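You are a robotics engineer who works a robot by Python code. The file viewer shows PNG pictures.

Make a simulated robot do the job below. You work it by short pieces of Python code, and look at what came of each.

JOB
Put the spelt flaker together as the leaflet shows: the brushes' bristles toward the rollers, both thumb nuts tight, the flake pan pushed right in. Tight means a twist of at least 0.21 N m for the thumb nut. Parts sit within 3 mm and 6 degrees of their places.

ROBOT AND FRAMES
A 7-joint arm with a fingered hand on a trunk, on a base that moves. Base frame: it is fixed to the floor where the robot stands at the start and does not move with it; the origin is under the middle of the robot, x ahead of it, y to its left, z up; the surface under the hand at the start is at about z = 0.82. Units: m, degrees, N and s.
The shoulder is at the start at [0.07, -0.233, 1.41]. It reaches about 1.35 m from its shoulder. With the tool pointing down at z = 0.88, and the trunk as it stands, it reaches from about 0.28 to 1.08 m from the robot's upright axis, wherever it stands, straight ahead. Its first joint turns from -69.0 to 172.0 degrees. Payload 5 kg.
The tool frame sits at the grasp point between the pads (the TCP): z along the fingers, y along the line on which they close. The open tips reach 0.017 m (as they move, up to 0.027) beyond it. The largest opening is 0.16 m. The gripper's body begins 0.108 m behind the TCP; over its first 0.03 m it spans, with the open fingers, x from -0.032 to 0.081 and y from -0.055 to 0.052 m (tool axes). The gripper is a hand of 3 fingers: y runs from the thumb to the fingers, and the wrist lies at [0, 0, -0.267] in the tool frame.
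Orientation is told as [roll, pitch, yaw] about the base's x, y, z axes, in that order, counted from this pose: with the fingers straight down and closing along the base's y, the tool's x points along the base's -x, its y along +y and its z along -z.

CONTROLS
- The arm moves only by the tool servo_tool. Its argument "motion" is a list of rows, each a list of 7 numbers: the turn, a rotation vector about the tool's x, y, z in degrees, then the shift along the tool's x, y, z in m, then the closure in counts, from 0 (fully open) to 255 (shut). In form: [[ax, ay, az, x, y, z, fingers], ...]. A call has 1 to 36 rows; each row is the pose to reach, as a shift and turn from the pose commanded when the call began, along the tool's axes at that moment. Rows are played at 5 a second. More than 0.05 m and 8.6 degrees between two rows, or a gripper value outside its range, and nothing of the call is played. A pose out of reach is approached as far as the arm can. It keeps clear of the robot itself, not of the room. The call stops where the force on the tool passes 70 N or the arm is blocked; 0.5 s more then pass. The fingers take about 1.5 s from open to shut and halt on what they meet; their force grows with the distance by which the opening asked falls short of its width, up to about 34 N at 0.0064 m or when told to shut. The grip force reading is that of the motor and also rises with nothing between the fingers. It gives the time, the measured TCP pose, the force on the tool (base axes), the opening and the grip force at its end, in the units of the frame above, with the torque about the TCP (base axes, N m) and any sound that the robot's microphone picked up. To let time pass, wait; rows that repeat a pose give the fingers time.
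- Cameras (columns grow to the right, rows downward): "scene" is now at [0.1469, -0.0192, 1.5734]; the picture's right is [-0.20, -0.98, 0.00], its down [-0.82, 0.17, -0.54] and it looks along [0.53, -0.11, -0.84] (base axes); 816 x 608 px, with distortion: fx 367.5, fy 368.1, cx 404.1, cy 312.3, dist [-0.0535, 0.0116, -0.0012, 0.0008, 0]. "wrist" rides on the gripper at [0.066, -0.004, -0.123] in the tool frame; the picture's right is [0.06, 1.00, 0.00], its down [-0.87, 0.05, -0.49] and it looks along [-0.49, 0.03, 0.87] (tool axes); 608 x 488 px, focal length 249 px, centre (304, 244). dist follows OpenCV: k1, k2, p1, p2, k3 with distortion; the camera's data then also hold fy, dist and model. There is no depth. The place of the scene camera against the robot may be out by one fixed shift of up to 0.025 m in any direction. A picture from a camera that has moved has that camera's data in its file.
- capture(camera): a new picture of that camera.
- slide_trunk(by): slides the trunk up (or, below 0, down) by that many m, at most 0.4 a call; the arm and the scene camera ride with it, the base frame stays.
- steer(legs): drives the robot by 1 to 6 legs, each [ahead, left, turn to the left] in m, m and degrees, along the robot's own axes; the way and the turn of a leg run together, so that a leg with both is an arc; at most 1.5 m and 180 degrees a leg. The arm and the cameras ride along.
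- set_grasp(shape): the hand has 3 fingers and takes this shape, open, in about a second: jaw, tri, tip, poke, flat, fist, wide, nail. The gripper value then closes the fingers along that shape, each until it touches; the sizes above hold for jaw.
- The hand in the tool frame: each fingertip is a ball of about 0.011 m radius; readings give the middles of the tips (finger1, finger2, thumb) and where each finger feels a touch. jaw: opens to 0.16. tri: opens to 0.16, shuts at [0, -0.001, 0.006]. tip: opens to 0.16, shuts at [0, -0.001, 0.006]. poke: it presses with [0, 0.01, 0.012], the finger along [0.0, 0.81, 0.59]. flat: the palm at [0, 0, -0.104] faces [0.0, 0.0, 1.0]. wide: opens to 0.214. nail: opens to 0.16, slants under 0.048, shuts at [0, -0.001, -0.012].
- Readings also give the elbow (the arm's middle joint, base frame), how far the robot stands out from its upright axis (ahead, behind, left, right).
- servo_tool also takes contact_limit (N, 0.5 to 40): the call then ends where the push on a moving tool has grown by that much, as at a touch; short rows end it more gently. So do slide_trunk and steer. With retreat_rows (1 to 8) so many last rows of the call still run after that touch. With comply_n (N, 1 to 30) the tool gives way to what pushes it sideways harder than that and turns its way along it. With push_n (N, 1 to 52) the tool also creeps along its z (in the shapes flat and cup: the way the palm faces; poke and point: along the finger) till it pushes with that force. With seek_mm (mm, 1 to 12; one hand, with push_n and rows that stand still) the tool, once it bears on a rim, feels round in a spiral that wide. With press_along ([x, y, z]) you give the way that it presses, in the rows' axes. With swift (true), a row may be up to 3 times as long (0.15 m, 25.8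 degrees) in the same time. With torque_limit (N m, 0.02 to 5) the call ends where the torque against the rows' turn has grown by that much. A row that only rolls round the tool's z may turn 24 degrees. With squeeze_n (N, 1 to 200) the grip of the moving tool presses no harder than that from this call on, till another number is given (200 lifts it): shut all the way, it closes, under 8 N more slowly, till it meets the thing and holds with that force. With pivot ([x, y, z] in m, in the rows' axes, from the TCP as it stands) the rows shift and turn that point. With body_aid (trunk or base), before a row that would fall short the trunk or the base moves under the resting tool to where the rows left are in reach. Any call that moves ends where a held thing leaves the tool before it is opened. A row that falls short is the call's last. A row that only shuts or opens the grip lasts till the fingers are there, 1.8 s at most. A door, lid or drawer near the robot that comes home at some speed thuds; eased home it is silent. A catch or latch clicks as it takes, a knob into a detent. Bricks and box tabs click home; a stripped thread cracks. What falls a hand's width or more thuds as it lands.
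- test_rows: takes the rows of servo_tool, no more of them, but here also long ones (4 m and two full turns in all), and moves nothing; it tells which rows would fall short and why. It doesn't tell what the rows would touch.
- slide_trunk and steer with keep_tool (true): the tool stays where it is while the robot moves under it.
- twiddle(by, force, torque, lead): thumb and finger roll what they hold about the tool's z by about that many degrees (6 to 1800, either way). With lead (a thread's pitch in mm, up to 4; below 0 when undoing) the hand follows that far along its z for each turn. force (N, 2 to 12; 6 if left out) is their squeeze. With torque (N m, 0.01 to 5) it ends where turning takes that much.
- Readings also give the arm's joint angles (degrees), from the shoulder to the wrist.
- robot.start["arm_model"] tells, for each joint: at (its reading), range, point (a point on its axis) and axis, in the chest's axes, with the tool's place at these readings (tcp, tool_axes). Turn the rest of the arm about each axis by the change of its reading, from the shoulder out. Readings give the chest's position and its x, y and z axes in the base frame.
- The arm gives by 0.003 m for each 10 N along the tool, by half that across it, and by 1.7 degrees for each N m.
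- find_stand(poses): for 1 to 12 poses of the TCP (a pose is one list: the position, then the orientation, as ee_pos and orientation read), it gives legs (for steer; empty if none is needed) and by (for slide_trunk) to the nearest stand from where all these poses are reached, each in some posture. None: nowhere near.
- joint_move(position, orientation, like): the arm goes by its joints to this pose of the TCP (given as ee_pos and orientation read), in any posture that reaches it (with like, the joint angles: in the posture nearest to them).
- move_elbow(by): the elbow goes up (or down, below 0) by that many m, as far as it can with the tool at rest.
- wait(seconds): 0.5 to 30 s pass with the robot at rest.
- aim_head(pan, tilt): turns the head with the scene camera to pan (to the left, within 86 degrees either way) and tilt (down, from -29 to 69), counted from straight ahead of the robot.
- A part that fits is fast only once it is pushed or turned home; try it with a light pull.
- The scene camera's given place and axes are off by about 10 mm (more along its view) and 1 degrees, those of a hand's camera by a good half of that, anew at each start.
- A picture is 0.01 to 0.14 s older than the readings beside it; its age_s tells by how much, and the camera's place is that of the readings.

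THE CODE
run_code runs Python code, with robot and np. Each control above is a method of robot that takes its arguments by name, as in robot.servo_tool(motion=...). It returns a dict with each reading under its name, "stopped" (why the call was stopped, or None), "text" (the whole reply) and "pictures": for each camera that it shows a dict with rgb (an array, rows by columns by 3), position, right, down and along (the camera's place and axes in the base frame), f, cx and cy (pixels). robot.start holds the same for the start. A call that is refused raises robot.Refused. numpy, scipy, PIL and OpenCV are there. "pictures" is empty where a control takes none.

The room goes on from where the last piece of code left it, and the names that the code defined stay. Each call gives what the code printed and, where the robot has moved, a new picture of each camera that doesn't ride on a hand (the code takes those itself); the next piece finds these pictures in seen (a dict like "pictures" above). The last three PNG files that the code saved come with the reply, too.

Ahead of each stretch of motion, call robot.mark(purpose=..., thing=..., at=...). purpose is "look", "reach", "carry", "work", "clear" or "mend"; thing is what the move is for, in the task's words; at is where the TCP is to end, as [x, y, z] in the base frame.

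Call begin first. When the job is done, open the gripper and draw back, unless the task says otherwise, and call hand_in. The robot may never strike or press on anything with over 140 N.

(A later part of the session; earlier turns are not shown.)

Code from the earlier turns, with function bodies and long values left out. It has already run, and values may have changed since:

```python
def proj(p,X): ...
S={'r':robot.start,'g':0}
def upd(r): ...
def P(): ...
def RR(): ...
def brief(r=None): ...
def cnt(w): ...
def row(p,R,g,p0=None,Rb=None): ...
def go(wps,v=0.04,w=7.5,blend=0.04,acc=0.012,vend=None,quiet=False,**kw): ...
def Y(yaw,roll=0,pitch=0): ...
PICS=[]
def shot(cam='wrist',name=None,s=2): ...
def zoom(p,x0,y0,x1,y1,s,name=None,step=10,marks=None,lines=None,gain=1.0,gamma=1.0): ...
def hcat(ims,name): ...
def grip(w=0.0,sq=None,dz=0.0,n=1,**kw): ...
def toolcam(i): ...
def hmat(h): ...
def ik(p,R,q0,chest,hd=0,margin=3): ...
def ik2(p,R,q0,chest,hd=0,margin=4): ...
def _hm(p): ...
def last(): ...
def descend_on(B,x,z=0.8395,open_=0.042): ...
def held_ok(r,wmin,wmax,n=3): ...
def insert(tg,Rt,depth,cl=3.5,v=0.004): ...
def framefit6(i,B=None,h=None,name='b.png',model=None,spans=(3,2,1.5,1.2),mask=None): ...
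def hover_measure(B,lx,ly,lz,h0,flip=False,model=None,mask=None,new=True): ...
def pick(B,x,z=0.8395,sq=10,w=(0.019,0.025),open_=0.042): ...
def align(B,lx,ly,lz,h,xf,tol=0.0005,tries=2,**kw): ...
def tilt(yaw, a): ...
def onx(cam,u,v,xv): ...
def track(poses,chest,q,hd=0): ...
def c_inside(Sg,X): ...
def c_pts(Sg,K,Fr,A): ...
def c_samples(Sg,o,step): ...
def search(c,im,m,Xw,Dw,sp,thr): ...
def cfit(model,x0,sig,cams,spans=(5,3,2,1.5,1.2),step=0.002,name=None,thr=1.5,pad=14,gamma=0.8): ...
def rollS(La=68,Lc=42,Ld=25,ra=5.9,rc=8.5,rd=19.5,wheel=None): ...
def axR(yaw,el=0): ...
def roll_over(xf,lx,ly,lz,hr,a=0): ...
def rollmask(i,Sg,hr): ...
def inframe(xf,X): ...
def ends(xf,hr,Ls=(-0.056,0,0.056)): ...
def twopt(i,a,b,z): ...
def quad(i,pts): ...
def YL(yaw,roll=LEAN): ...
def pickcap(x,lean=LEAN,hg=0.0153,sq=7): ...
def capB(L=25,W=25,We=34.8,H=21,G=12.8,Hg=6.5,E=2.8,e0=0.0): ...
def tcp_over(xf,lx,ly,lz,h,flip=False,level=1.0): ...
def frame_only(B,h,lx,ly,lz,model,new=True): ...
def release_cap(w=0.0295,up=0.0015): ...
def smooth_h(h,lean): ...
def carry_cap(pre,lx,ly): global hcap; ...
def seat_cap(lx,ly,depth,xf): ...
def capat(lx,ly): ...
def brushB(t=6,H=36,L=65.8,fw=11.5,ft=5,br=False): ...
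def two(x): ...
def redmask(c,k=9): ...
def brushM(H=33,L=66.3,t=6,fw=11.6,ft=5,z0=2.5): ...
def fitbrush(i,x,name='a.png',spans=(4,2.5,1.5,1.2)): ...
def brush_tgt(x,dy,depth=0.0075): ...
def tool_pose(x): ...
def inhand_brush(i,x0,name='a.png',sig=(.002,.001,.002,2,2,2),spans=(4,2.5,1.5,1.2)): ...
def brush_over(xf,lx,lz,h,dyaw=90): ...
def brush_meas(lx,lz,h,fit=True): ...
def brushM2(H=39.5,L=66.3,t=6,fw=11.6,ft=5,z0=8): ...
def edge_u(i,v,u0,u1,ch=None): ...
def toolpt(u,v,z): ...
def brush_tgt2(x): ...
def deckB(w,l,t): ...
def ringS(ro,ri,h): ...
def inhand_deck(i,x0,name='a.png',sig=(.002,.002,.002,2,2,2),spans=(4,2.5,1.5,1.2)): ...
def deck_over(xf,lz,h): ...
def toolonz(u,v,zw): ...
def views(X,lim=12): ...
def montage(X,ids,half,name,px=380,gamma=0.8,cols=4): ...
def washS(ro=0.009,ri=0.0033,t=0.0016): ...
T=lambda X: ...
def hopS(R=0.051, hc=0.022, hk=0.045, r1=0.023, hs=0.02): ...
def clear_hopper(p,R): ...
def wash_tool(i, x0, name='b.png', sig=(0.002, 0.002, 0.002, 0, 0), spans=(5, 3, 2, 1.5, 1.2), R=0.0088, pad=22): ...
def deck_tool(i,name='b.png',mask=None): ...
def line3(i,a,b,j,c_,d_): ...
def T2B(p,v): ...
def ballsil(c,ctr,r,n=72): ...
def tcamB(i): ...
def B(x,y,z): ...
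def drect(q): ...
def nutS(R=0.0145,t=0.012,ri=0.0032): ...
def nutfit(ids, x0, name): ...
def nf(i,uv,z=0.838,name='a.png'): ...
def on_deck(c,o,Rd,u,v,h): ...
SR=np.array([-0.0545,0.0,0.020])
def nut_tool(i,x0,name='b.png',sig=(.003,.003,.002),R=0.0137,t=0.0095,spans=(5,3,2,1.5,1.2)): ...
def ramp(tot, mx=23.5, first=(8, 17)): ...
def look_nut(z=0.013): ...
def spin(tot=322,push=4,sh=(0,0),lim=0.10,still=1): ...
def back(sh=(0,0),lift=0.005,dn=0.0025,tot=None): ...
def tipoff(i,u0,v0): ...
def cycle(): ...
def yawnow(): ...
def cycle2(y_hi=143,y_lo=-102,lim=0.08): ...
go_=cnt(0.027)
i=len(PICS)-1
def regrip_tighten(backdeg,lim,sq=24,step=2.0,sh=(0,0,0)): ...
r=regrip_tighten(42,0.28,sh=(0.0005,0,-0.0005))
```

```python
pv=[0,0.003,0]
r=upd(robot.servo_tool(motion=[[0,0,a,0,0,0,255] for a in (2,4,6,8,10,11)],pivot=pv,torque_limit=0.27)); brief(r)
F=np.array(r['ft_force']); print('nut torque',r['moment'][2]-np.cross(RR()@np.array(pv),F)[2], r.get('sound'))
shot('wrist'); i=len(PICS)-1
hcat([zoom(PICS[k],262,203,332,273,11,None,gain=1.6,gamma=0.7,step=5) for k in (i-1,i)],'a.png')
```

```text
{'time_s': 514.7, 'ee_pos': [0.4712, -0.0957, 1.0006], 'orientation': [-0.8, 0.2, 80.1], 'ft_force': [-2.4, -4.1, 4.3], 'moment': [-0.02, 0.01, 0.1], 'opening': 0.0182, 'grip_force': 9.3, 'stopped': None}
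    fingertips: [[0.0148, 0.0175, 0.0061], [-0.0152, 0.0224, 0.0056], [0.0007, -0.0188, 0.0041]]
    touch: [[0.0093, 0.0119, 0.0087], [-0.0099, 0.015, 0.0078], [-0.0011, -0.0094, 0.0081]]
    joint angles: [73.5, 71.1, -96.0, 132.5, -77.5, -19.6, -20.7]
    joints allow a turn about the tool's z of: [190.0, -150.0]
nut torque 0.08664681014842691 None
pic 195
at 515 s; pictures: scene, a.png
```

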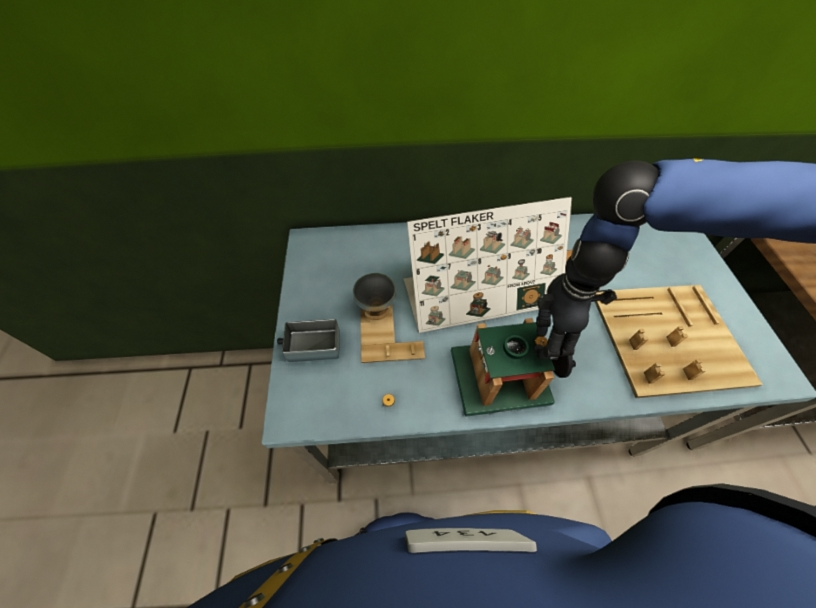

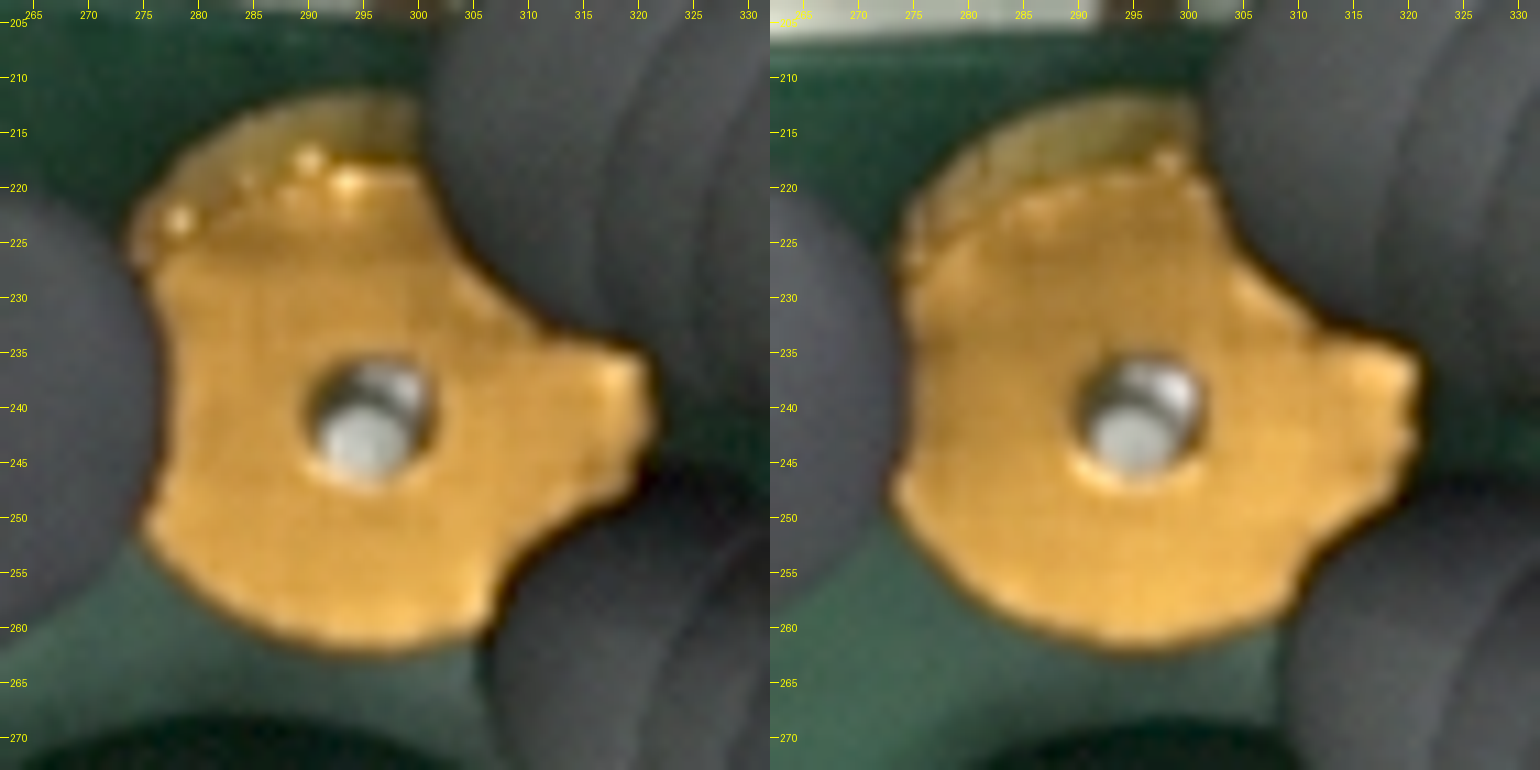

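```python
pv=[0,0.003,0]; backdeg=32
sh=(-0.0008,0,0.0042)
rows=[[0,0,0,0,0,0,go_],[0,0,-8,sh[0],0,0.002,go_],[0,0,-16,*sh,go_],[0,0,-26,*sh,go_],[0,0,-32,*sh,go_]]
r=upd(robot.servo_tool(motion=rows,pivot=pv)); brief(r)
shot('wrist'); i=len(PICS)-1; xn=nut_tool(i,[0,0.003,0.002],name='c.png')
o,Rd=deck_tool(i,name=None); print(np.round((o+Rd@SR)*1000,1))
```

```text
{'time_s': 517.6, 'ee_pos': [0.4724, -0.0923, 0.9957], 'orientation': [-0.4, 0.4, 112.0], 'ft_force': [0.1, 0.6, 0.1], 'moment': [0.02, -0.01, 0.03], 'opening': 0.0262, 'grip_force': 0.0, 'stopped': None}
    fingertips: [[0.0151, 0.0232, 0.0055], [-0.0153, 0.0245, 0.0059], [0.0, -0.0241, 0.0046]]
    joint angles: [72.3, 70.7, -95.4, 132.2, -77.2, -20.0, -52.6]
    joints allow a turn about the tool's z of: [220.0, -110.0]
pic 196
cfit [ 0.0012  0.003  -0.0019] n [(113, 124)] med 0.24
fit [-0.0495 -0.0216  0.0177  0.2094 -0.5584 -0.0148] n [(120, 128)] med 0.1
[-0.3  2.5 -1.6]
at 518 s; pictures: scene, c.png
```

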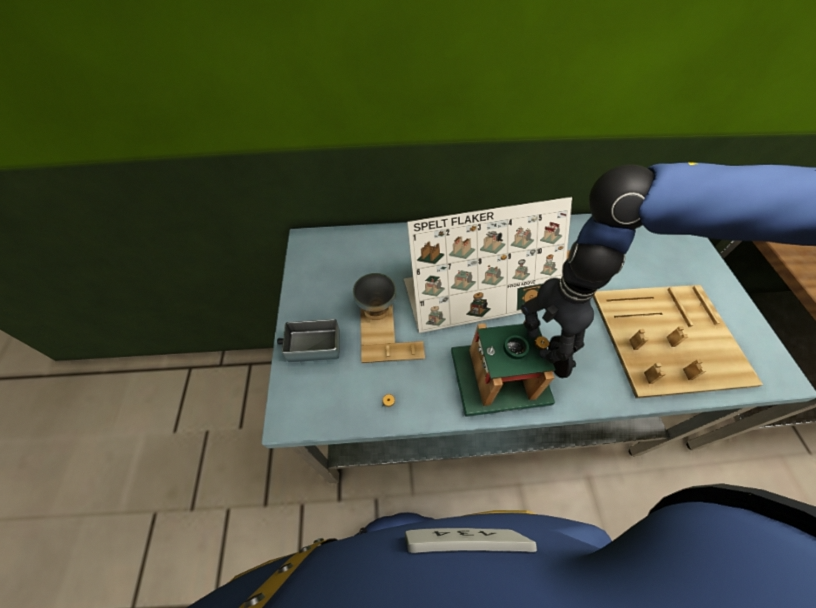

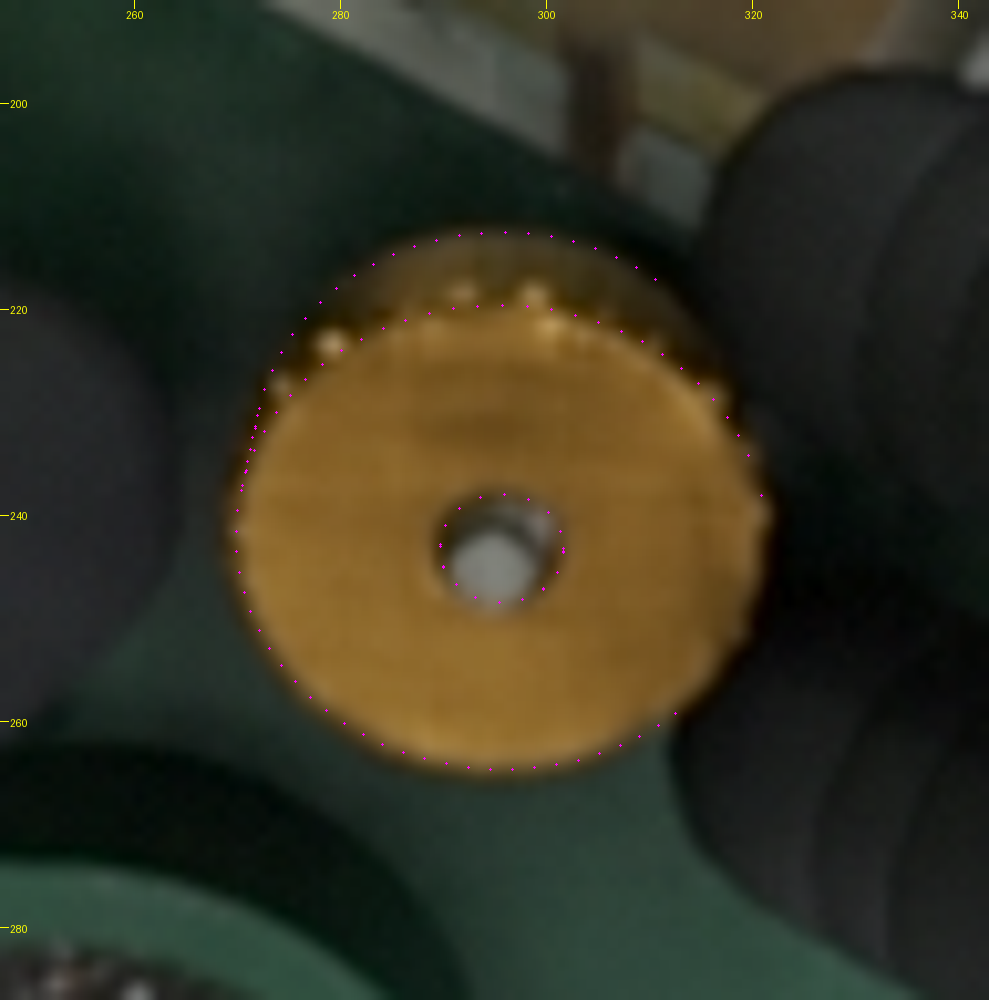

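```python
r=upd(robot.servo_tool(motion=[[0,0,0,0,0,-0.0005,255]]*2,squeeze_n=24)); S['g']=255; brief(r)
shot('wrist')
def tw(deg,lim,step=2.5):
    r=upd(robot.servo_tool(motion=[[0,0,a,0,0,0,255] for a in np.arange(step,deg+.1,step)],pivot=pv,torque_limit=lim)); brief(r)
    F=np.array(r['ft_force']); T=r['moment'][2]-np.cross(RR()@np.array(pv),F)[2]; print('nut torque',T,r.get('sound')); return T
T=tw(15,0.36)
shot('wrist'); i=len(PICS)-1
hcat([zoom(PICS[k],262,203,332,273,11,None,gain=1.6,gamma=0.7,step=5) for k in (i-1,i)],'a.png')
```

```text
{'time_s': 519.0, 'ee_pos': [0.4724, -0.0925, 0.9955], 'orientation': [-0.4, 0.4, 112.0], 'ft_force': [-0.1, 0.2, 0.2], 'moment': [-0.02, 0.05, 0.01], 'opening': 0.0173, 'grip_force': 16.6, 'stopped': None}
    fingertips: [[0.0156, 0.0176, 0.0062], [-0.0155, 0.0199, 0.0057], [-0.0002, -0.0188, 0.0044]]
    touch: [[0.0104, 0.012, 0.0066], [-0.0094, 0.0147, 0.0064], [-0.0011, -0.0097, 0.0043]]
    joint angles: [72.3, 70.7, -95.4, 132.1, -77.2, -19.9, -52.5]
    joints allow a turn about the tool's z of: [220.0, -110.0]
pic 197
{'time_s': 520.4, 'ee_pos': [0.4719, -0.0941, 0.9955], 'orientation': [-0.7, 0.5, 97.4], 'ft_force': [0.6, -6.4, 0.5], 'moment': [0.0, 0.05, 0.15], 'opening': 0.0167, 'grip_force': 24.7, 'stopped': None}
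    fingertips: [[0.0152, 0.0166, 0.0044], [-0.0155, 0.0199, 0.0057], [-0.0002, -0.0188, 0.0044]]
    touch: [[0.009, 0.0119, 0.0046], [-0.0117, 0.014, 0.006], [-0.0005, -0.0094, 0.0031]]
    joint angles: [73.9, 70.9, -97.0, 132.4, -76.8, -19.9, -37.9]
    joints allow a turn about the tool's z of: [210.0, -130.0]
nut torque 0.13072959321319647 None
pic 198
at 520 s; pictures: scene, a.png
```

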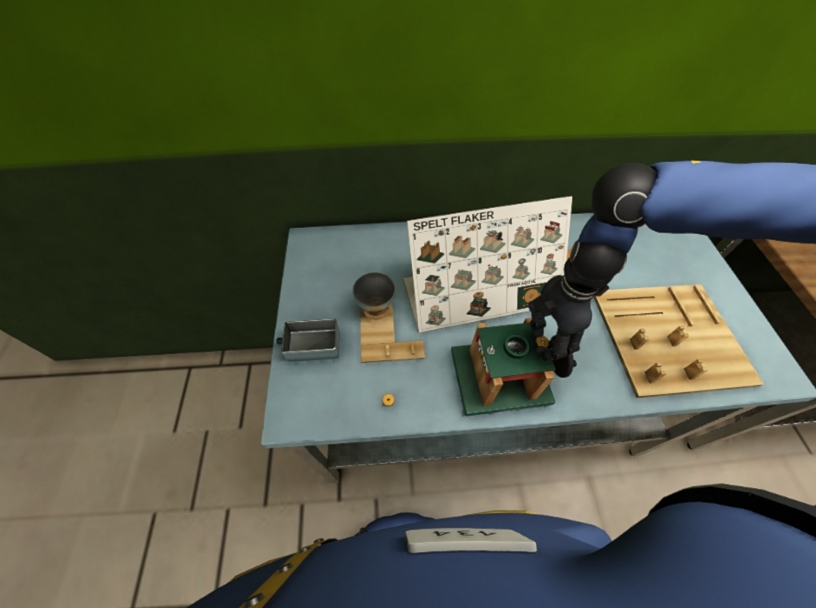

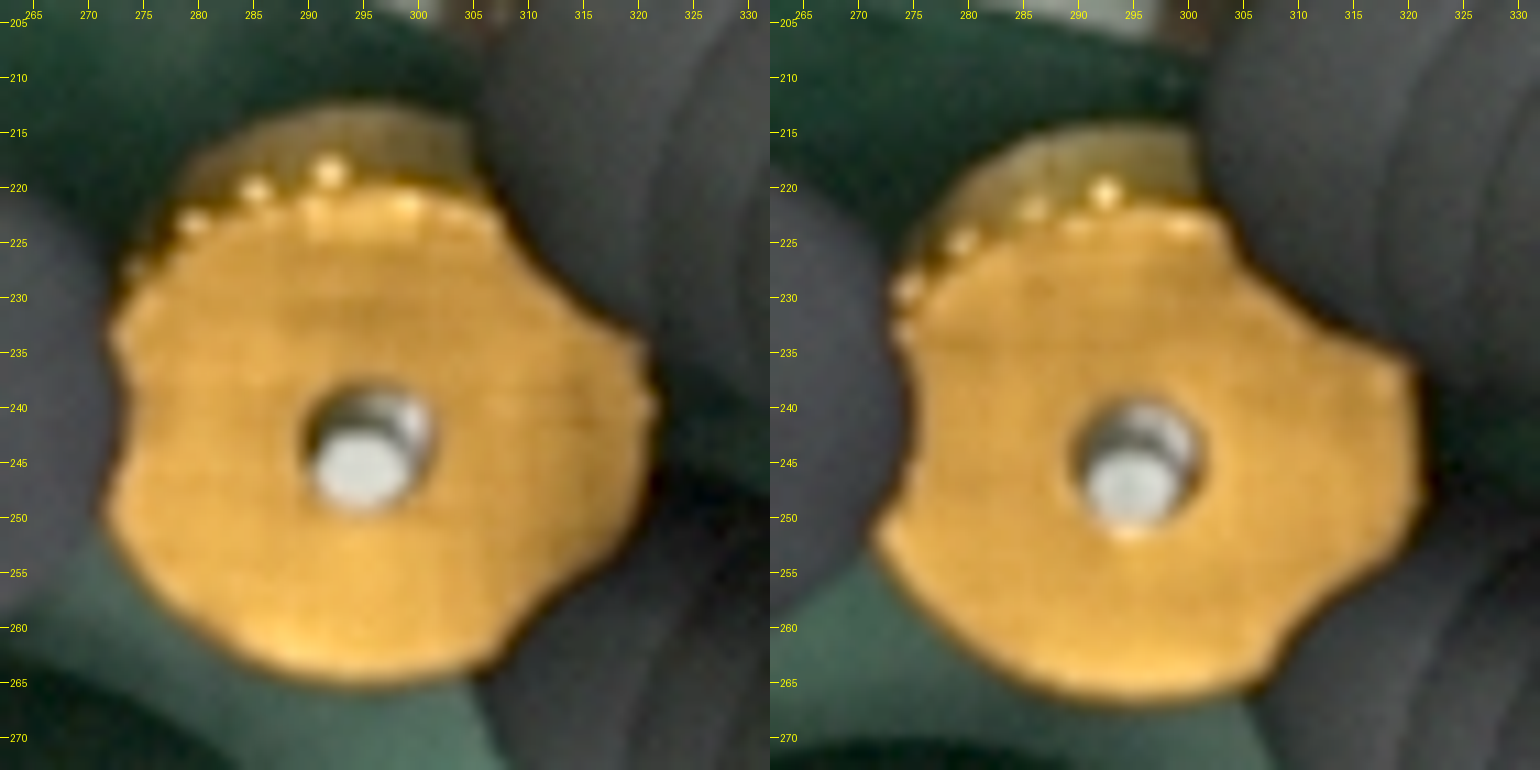

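```python
r=upd(robot.wait(seconds=0.5)); print(r['moment'],r['ft_force'],r['grip_force'])
res=float(np.clip(r['moment'][2],0,0.15)); y0=yawnow()
T=tw(20,0.31-res,step=2); print('turned',y0-yawnow())
shot('wrist'); i=len(PICS)-1
hcat([zoom(PICS[k],262,203,332,273,11,None,gain=1.6,gamma=0.7,step=5) for k in (i-1,i)],'a.png')
```

```text
[-0.04, 0.07, 0.17] [-0.1, -6.6, -0.5] 23.9
{'time_s': 525.1, 'ee_pos': [0.4714, -0.0959, 0.996], 'orientation': [-0.1, 0.6, 81.3], 'ft_force': [-0.7, -3.0, 0.6], 'moment': [-0.04, 0.05, 0.29], 'opening': 0.0168, 'grip_force': 24.2, 'stopped': 'stopped in row 9: the torque grew by the amount asked; the commanded pose is now the measured one'}
    fingertips: [[0.014, 0.0145, 0.0051], [-0.014, 0.0208, 0.0059], [0.0002, -0.0177, 0.0041]]
    touch: [[0.0089, 0.0109, 0.0046], [-0.0113, 0.0148, 0.0052], [-0.0006, -0.0097, 0.004]]
    joint angles: [73.2, 70.7, -96.0, 131.9, -77.8, -19.2, -21.8]
    joints allow a turn about the tool's z of: [190.0, -150.0]
    stopped in row 9: the torque grew by the amount asked; the commanded pose is now the measured one
nut torque 0.2807859343885815 None
turned 16.10000000000001
pic 199
at 525 s; pictures: scene, a.png
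```

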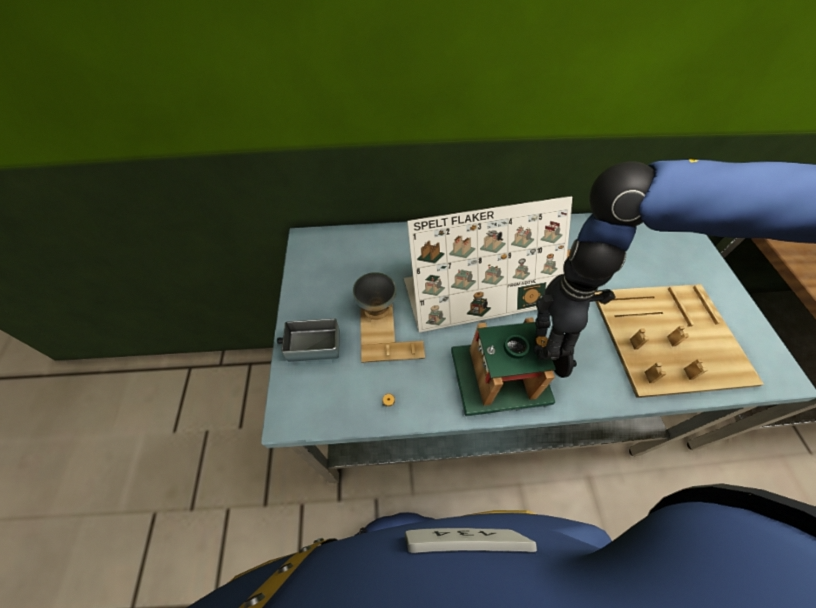

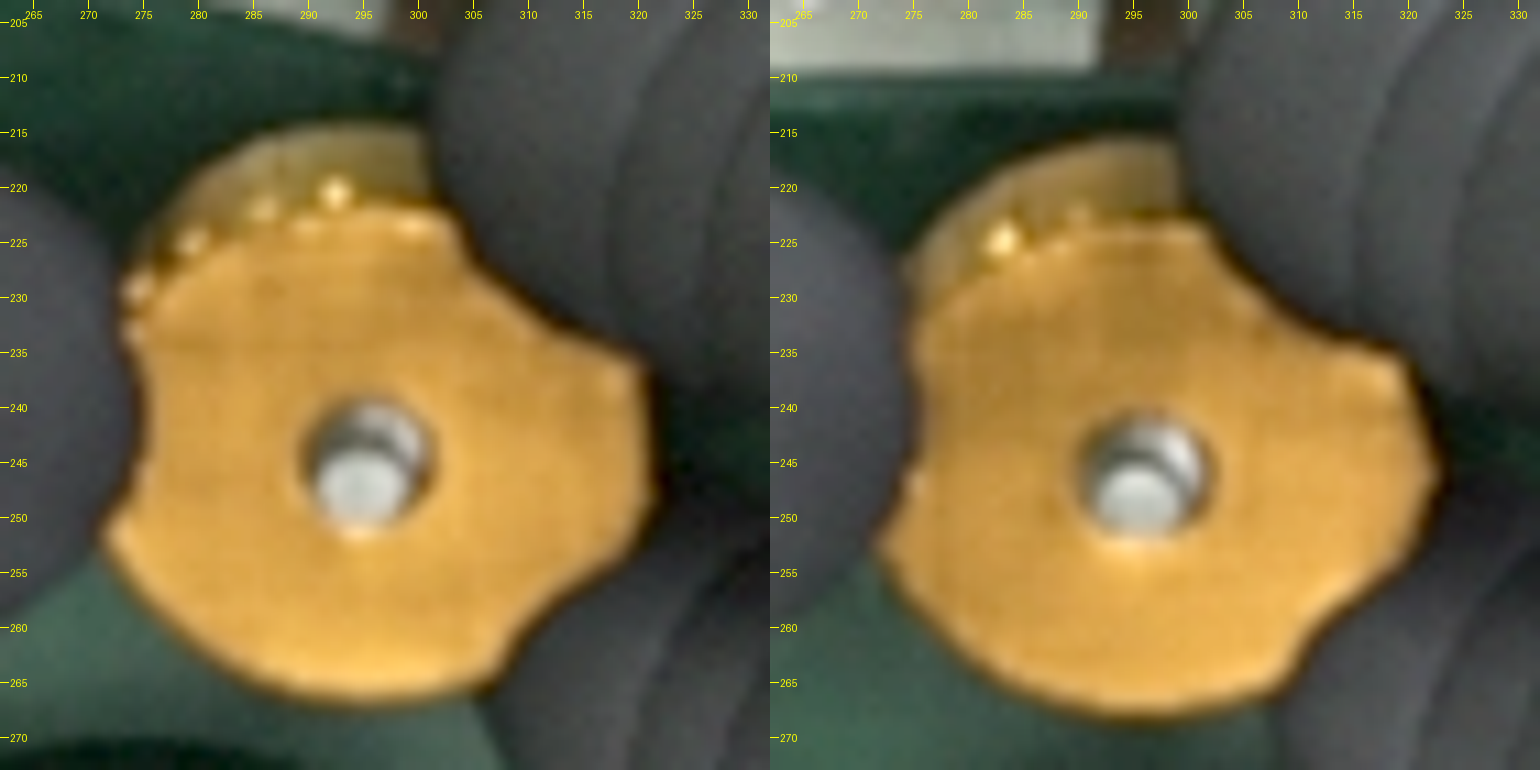

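```python
robot.mark(purpose='clear',thing='thumb nut',at=[0.471,-0.096,1.04])
r=upd(robot.servo_tool(motion=[[0,0,0,0,0,0,go_],[0,0,0,0,0,-0.008,go_]],squeeze_n=9)); S['g']=go_
nutL=np.array([0.4665,0.2475,0.836]); Rl=Y(178)
pre=nutL+[0,0,0.025]-Rl@np.array([0,0.003,0])
wps=[([0.471,-0.085,1.045],Y(85),cnt(0.04)),([0.472,0.06,1.045],Y(130),cnt(0.045)),([0.468,0.215,0.98],Y(172),None),(pre+[0,0,0.03],Rl,None),(pre,Rl,None)]
t=robot.test_rows(motion=[row(p,R,0) for p,R,_ in wps+[(pre-[0,0,0.022],Rl,None)]])['text']; print(t)
robot.mark(purpose='reach',thing='thumb nut',at=list(pre-[0,0,0.022]))
if t.startswith('every row'):
    r=go(wps,v=0.04,blend=0.04,vend=0.005)
    p=shot('wrist','a.png'); i=len(PICS)-1
    x=nut_tool(i,p['tR'].T@(nutL-p['tp']),name='c.png',spans=(8,5,3,2,1.5))
```

```text
every row is in reach
fingertips at the last pose, as now bent (base frame): [[0.481, 0.225, 0.832], [0.452, 0.226, 0.832], [0.468, 0.274, 0.833]]
{'time_s': 532.1, 'ee_pos': [0.4671, 0.2489, 0.8609], 'orientation': [0.3, 0.2, 178.1], 'ft_force': [0.1, -0.4, -1.5], 'moment': [-0.01, 0.01, 0.0], 'opening': 0.0446, 'grip_force': 0.0, 'stopped': None}
    fingertips: [[0.0151, 0.0335, 0.0063], [-0.0144, 0.0337, 0.007], [-0.0001, -0.034, 0.0048]]
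    joint angles: [77.4, 22.4, -119.5, 120.4, -65.7, -27.3, -83.0]
    joints allow a turn about the tool's z of: [260.0, -90.0]
pic 200
cfit [-0.0016  0.0005  0.023 ] n [(145, 152)] med 0.16
at 532 s; pictures: scene, a.png, c.png
```

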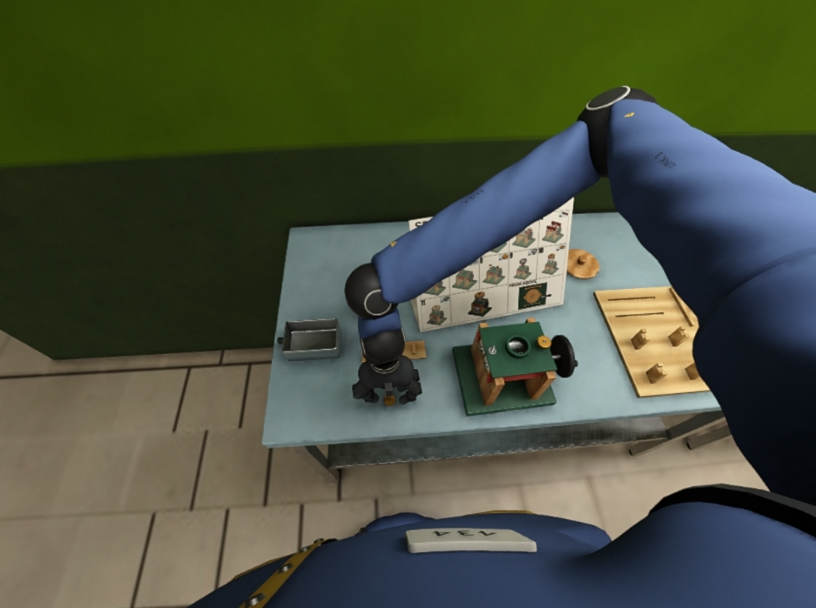

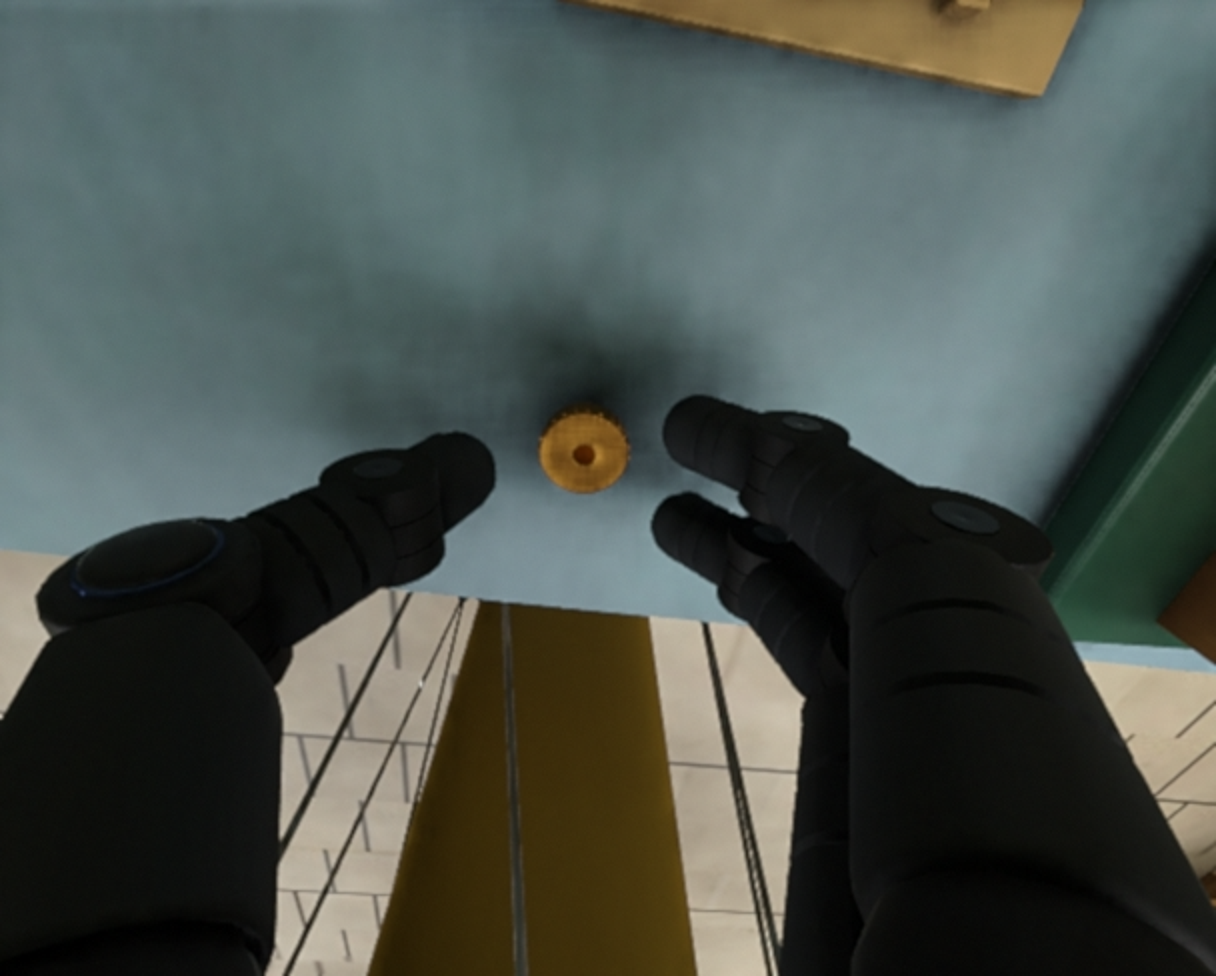

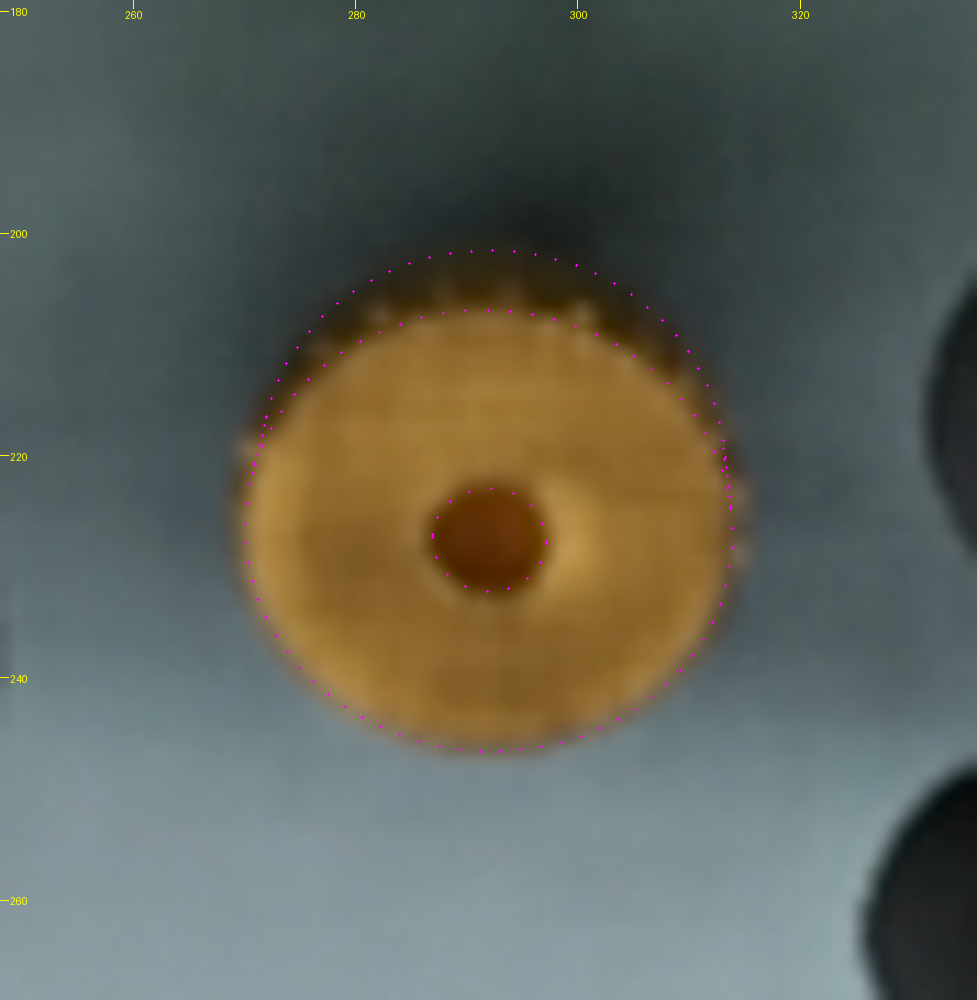

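```python
g=cnt(0.036)
r=upd(robot.servo_tool(motion=[[0,0,0,-0.0012,-0.0012,0.005,g],[0,0,0,-0.0021,-0.0022,0.011,g],[0,0,0,-0.0023,-0.0024,0.016,g],[0,0,0,-0.0023,-0.0024,0.0195,g],[0,0,0,-0.0023,-0.0024,0.0208,g]],contact_limit=4)); brief(r)
r=grip(0,9,n=2)
p=shot('wrist'); i=len(PICS)-1
x=nut_tool(i,[0,0.003,0.002],name='c.png')
# left stud in deck coordinates from earlier close views
o,Rd=deck_tool(171,name='b.png'); c=toolcam(171); print(on_deck(c,o,Rd,131.7,49.5,0.020),on_deck(c,o,Rd,155.5,57.5,0.0016))
zoom(PICS[171],115,25,185,90,12,'a.png',step=5)
```

```text
{'time_s': 533.4, 'ee_pos': [0.4652, 0.2515, 0.8387], 'orientation': [0.3, 0.2, 178.0], 'ft_force': [0.0, 0.2, 0.7], 'moment': [0.01, 0.01, 0.0], 'opening': 0.0349, 'grip_force': 0.1, 'stopped': None}
    fingertips: [[0.0145, 0.0285, 0.007], [-0.0148, 0.0295, 0.0068], [0.0003, -0.0304, 0.0047]]
    joint angles: [75.7, 22.0, -120.0, 118.6, -64.6, -28.5, -84.4]
    joints allow a turn about the tool's z of: [260.0, -90.0]
{'time_s': 534.8, 'ee_pos': [0.4652, 0.2516, 0.8386], 'orientation': [0.3, 0.2, 178.0], 'ft_force': [0.7, 0.4, 0.3], 'moment': [-0.01, 0.0, 0.03], 'opening': 0.0184, 'grip_force': 6.1, 'stopped': None}
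    mean force: [-0.12, -0.09, 0.24]
    fingertips: [[0.0147, 0.0194, 0.0078], [-0.0148, 0.0188, 0.0064], [-0.0005, -0.0211, 0.0043]]
    touch: [[0.0099, 0.012, 0.0053], [-0.0101, 0.0122, 0.0061], [0.0, -0.0109, 0.0044]]
    joint angles: [75.7, 22.0, -120.0, 118.6, -64.6, -28.5, -84.4]
    joints allow a turn about the tool's z of: [260.0, -90.0]
pic 201
cfit [0.0011 0.0014 0.0009] n [(76, 77)] med 0.17
fit [ 0.041  -0.0358  0.0406  0.1796 -0.3019 -0.2295] n [(101, 112)] med 0.16
[ 0.0562 -0.0006  0.02  ] [ 0.0553 -0.0013  0.0016]
at 535 s; pictures: scene, c.png, b.png, a.png
```

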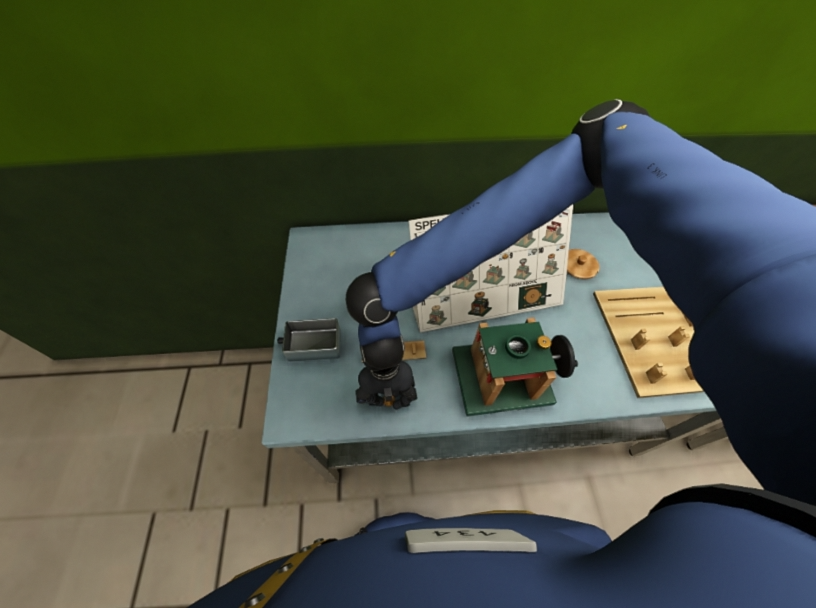

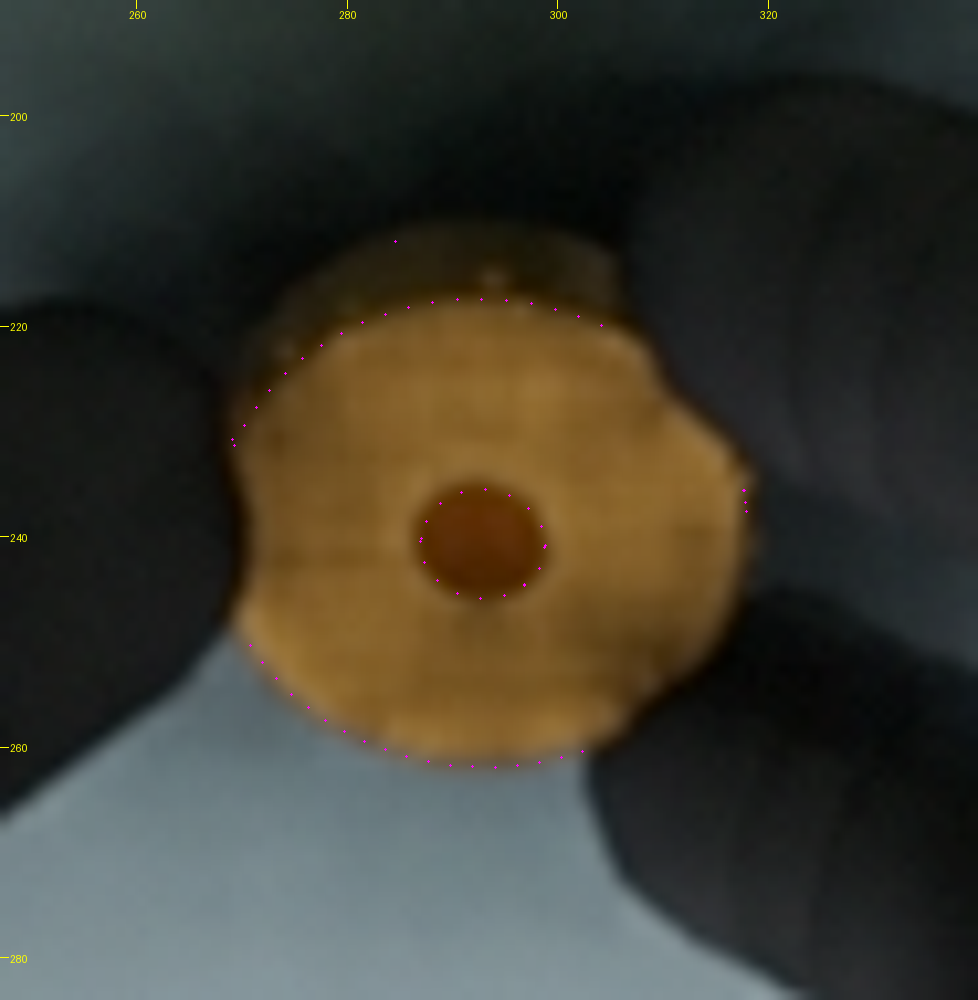

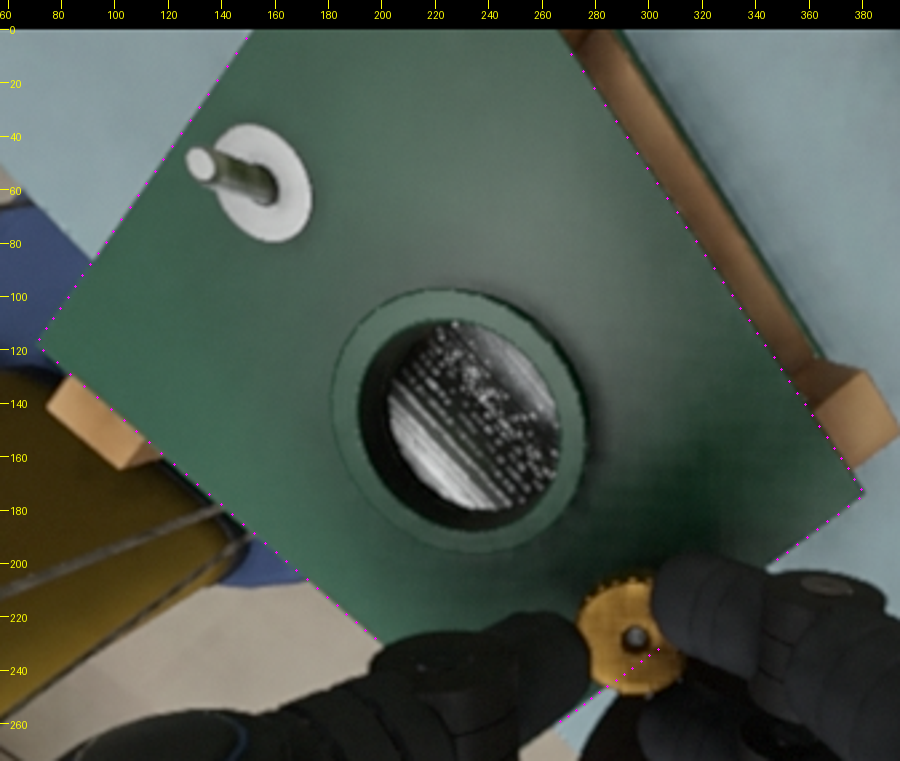

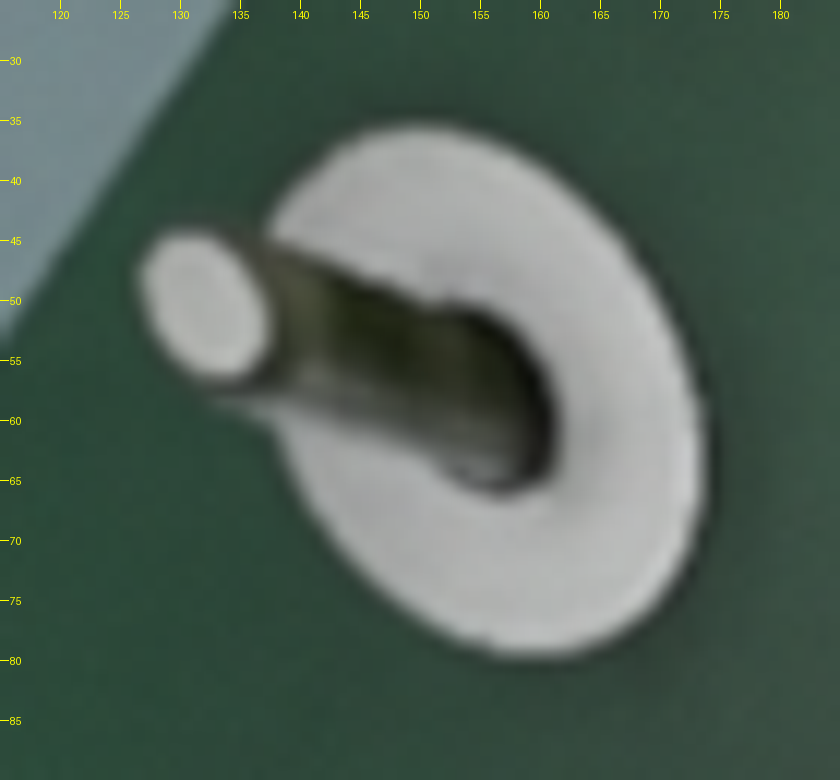

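```python
SL=np.array([0.0556,-0.0008,0.020]); Rl=Y(176)
p=PICS[196]; o,Rd=deck_tool(196,name=None); sL=p['tp']+p['tR']@(o+Rd@SL); print(sL); sL[2]=0.9968
hN=np.array([0.0002,0.002,0.0175]); tg=sL+[0,0,0.014]-Rl@hN
robot.mark(purpose='carry',thing='thumb nut',at=list(tg-[0,0,0.027]))
r=go([(P()+[0,0,0.06],Rl,None),([0.47,0.19,1.02],Rl,None),([0.477,0.06,1.048],Rl,None),(tg+[0,0,0.008],Rl,None),(tg,Rl,None)],v=0.03,blend=0.03,acc=0.006,vend=0.003)
p=shot('wrist','a.png'); i=len(PICS)-1
xn=nut_tool(i,[0.0003,0.002,0.0015],name='c.png')
o,Rd=deck_tool(i); print(np.round((o+Rd@SL)*1000,1), np.ravel(proj(toolcam(i),o+Rd@(SL*[1,1,0.08]))))
```

```text
fit [-0.0495 -0.0216  0.0177  0.2094 -0.5584 -0.0148] n [(120, 128)] med 0.1
[0.479  0.0168 0.9984]
{'time_s': 539.3, 'ee_pos': [0.4781, 0.0184, 1.0285], 'orientation': [0.0, -0.3, 176.1], 'ft_force': [-0.6, 0.1, -0.3], 'moment': [0.01, -0.01, -0.03], 'opening': 0.0182, 'grip_force': 9.3, 'stopped': None}
    fingertips: [[0.0153, 0.0193, 0.0063], [-0.0148, 0.0188, 0.0064], [-0.0006, -0.0214, 0.0056]]
    touch: [[0.01, 0.0126, 0.0054], [-0.0101, 0.0121, 0.0062], [-0.0003, -0.0107, 0.0051]]
    joint angles: [93.2, 54.3, -117.5, 136.2, -71.1, -16.3, -97.5]
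    joints allow a turn about the tool's z of: [270.0, -70.0]
pic 202
cfit [0.001  0.0013 0.0012] n [(91, 97)] med 0.19
fit [-0.0007  0.0554  0.051   1.3295 -0.1426  0.2078] n [(129, 167)] med 0.22
[ 0.7  0.3 29.8] [292.3257 209.331 ]
at 539 s; pictures: scene, a.png, c.png, b.png
```

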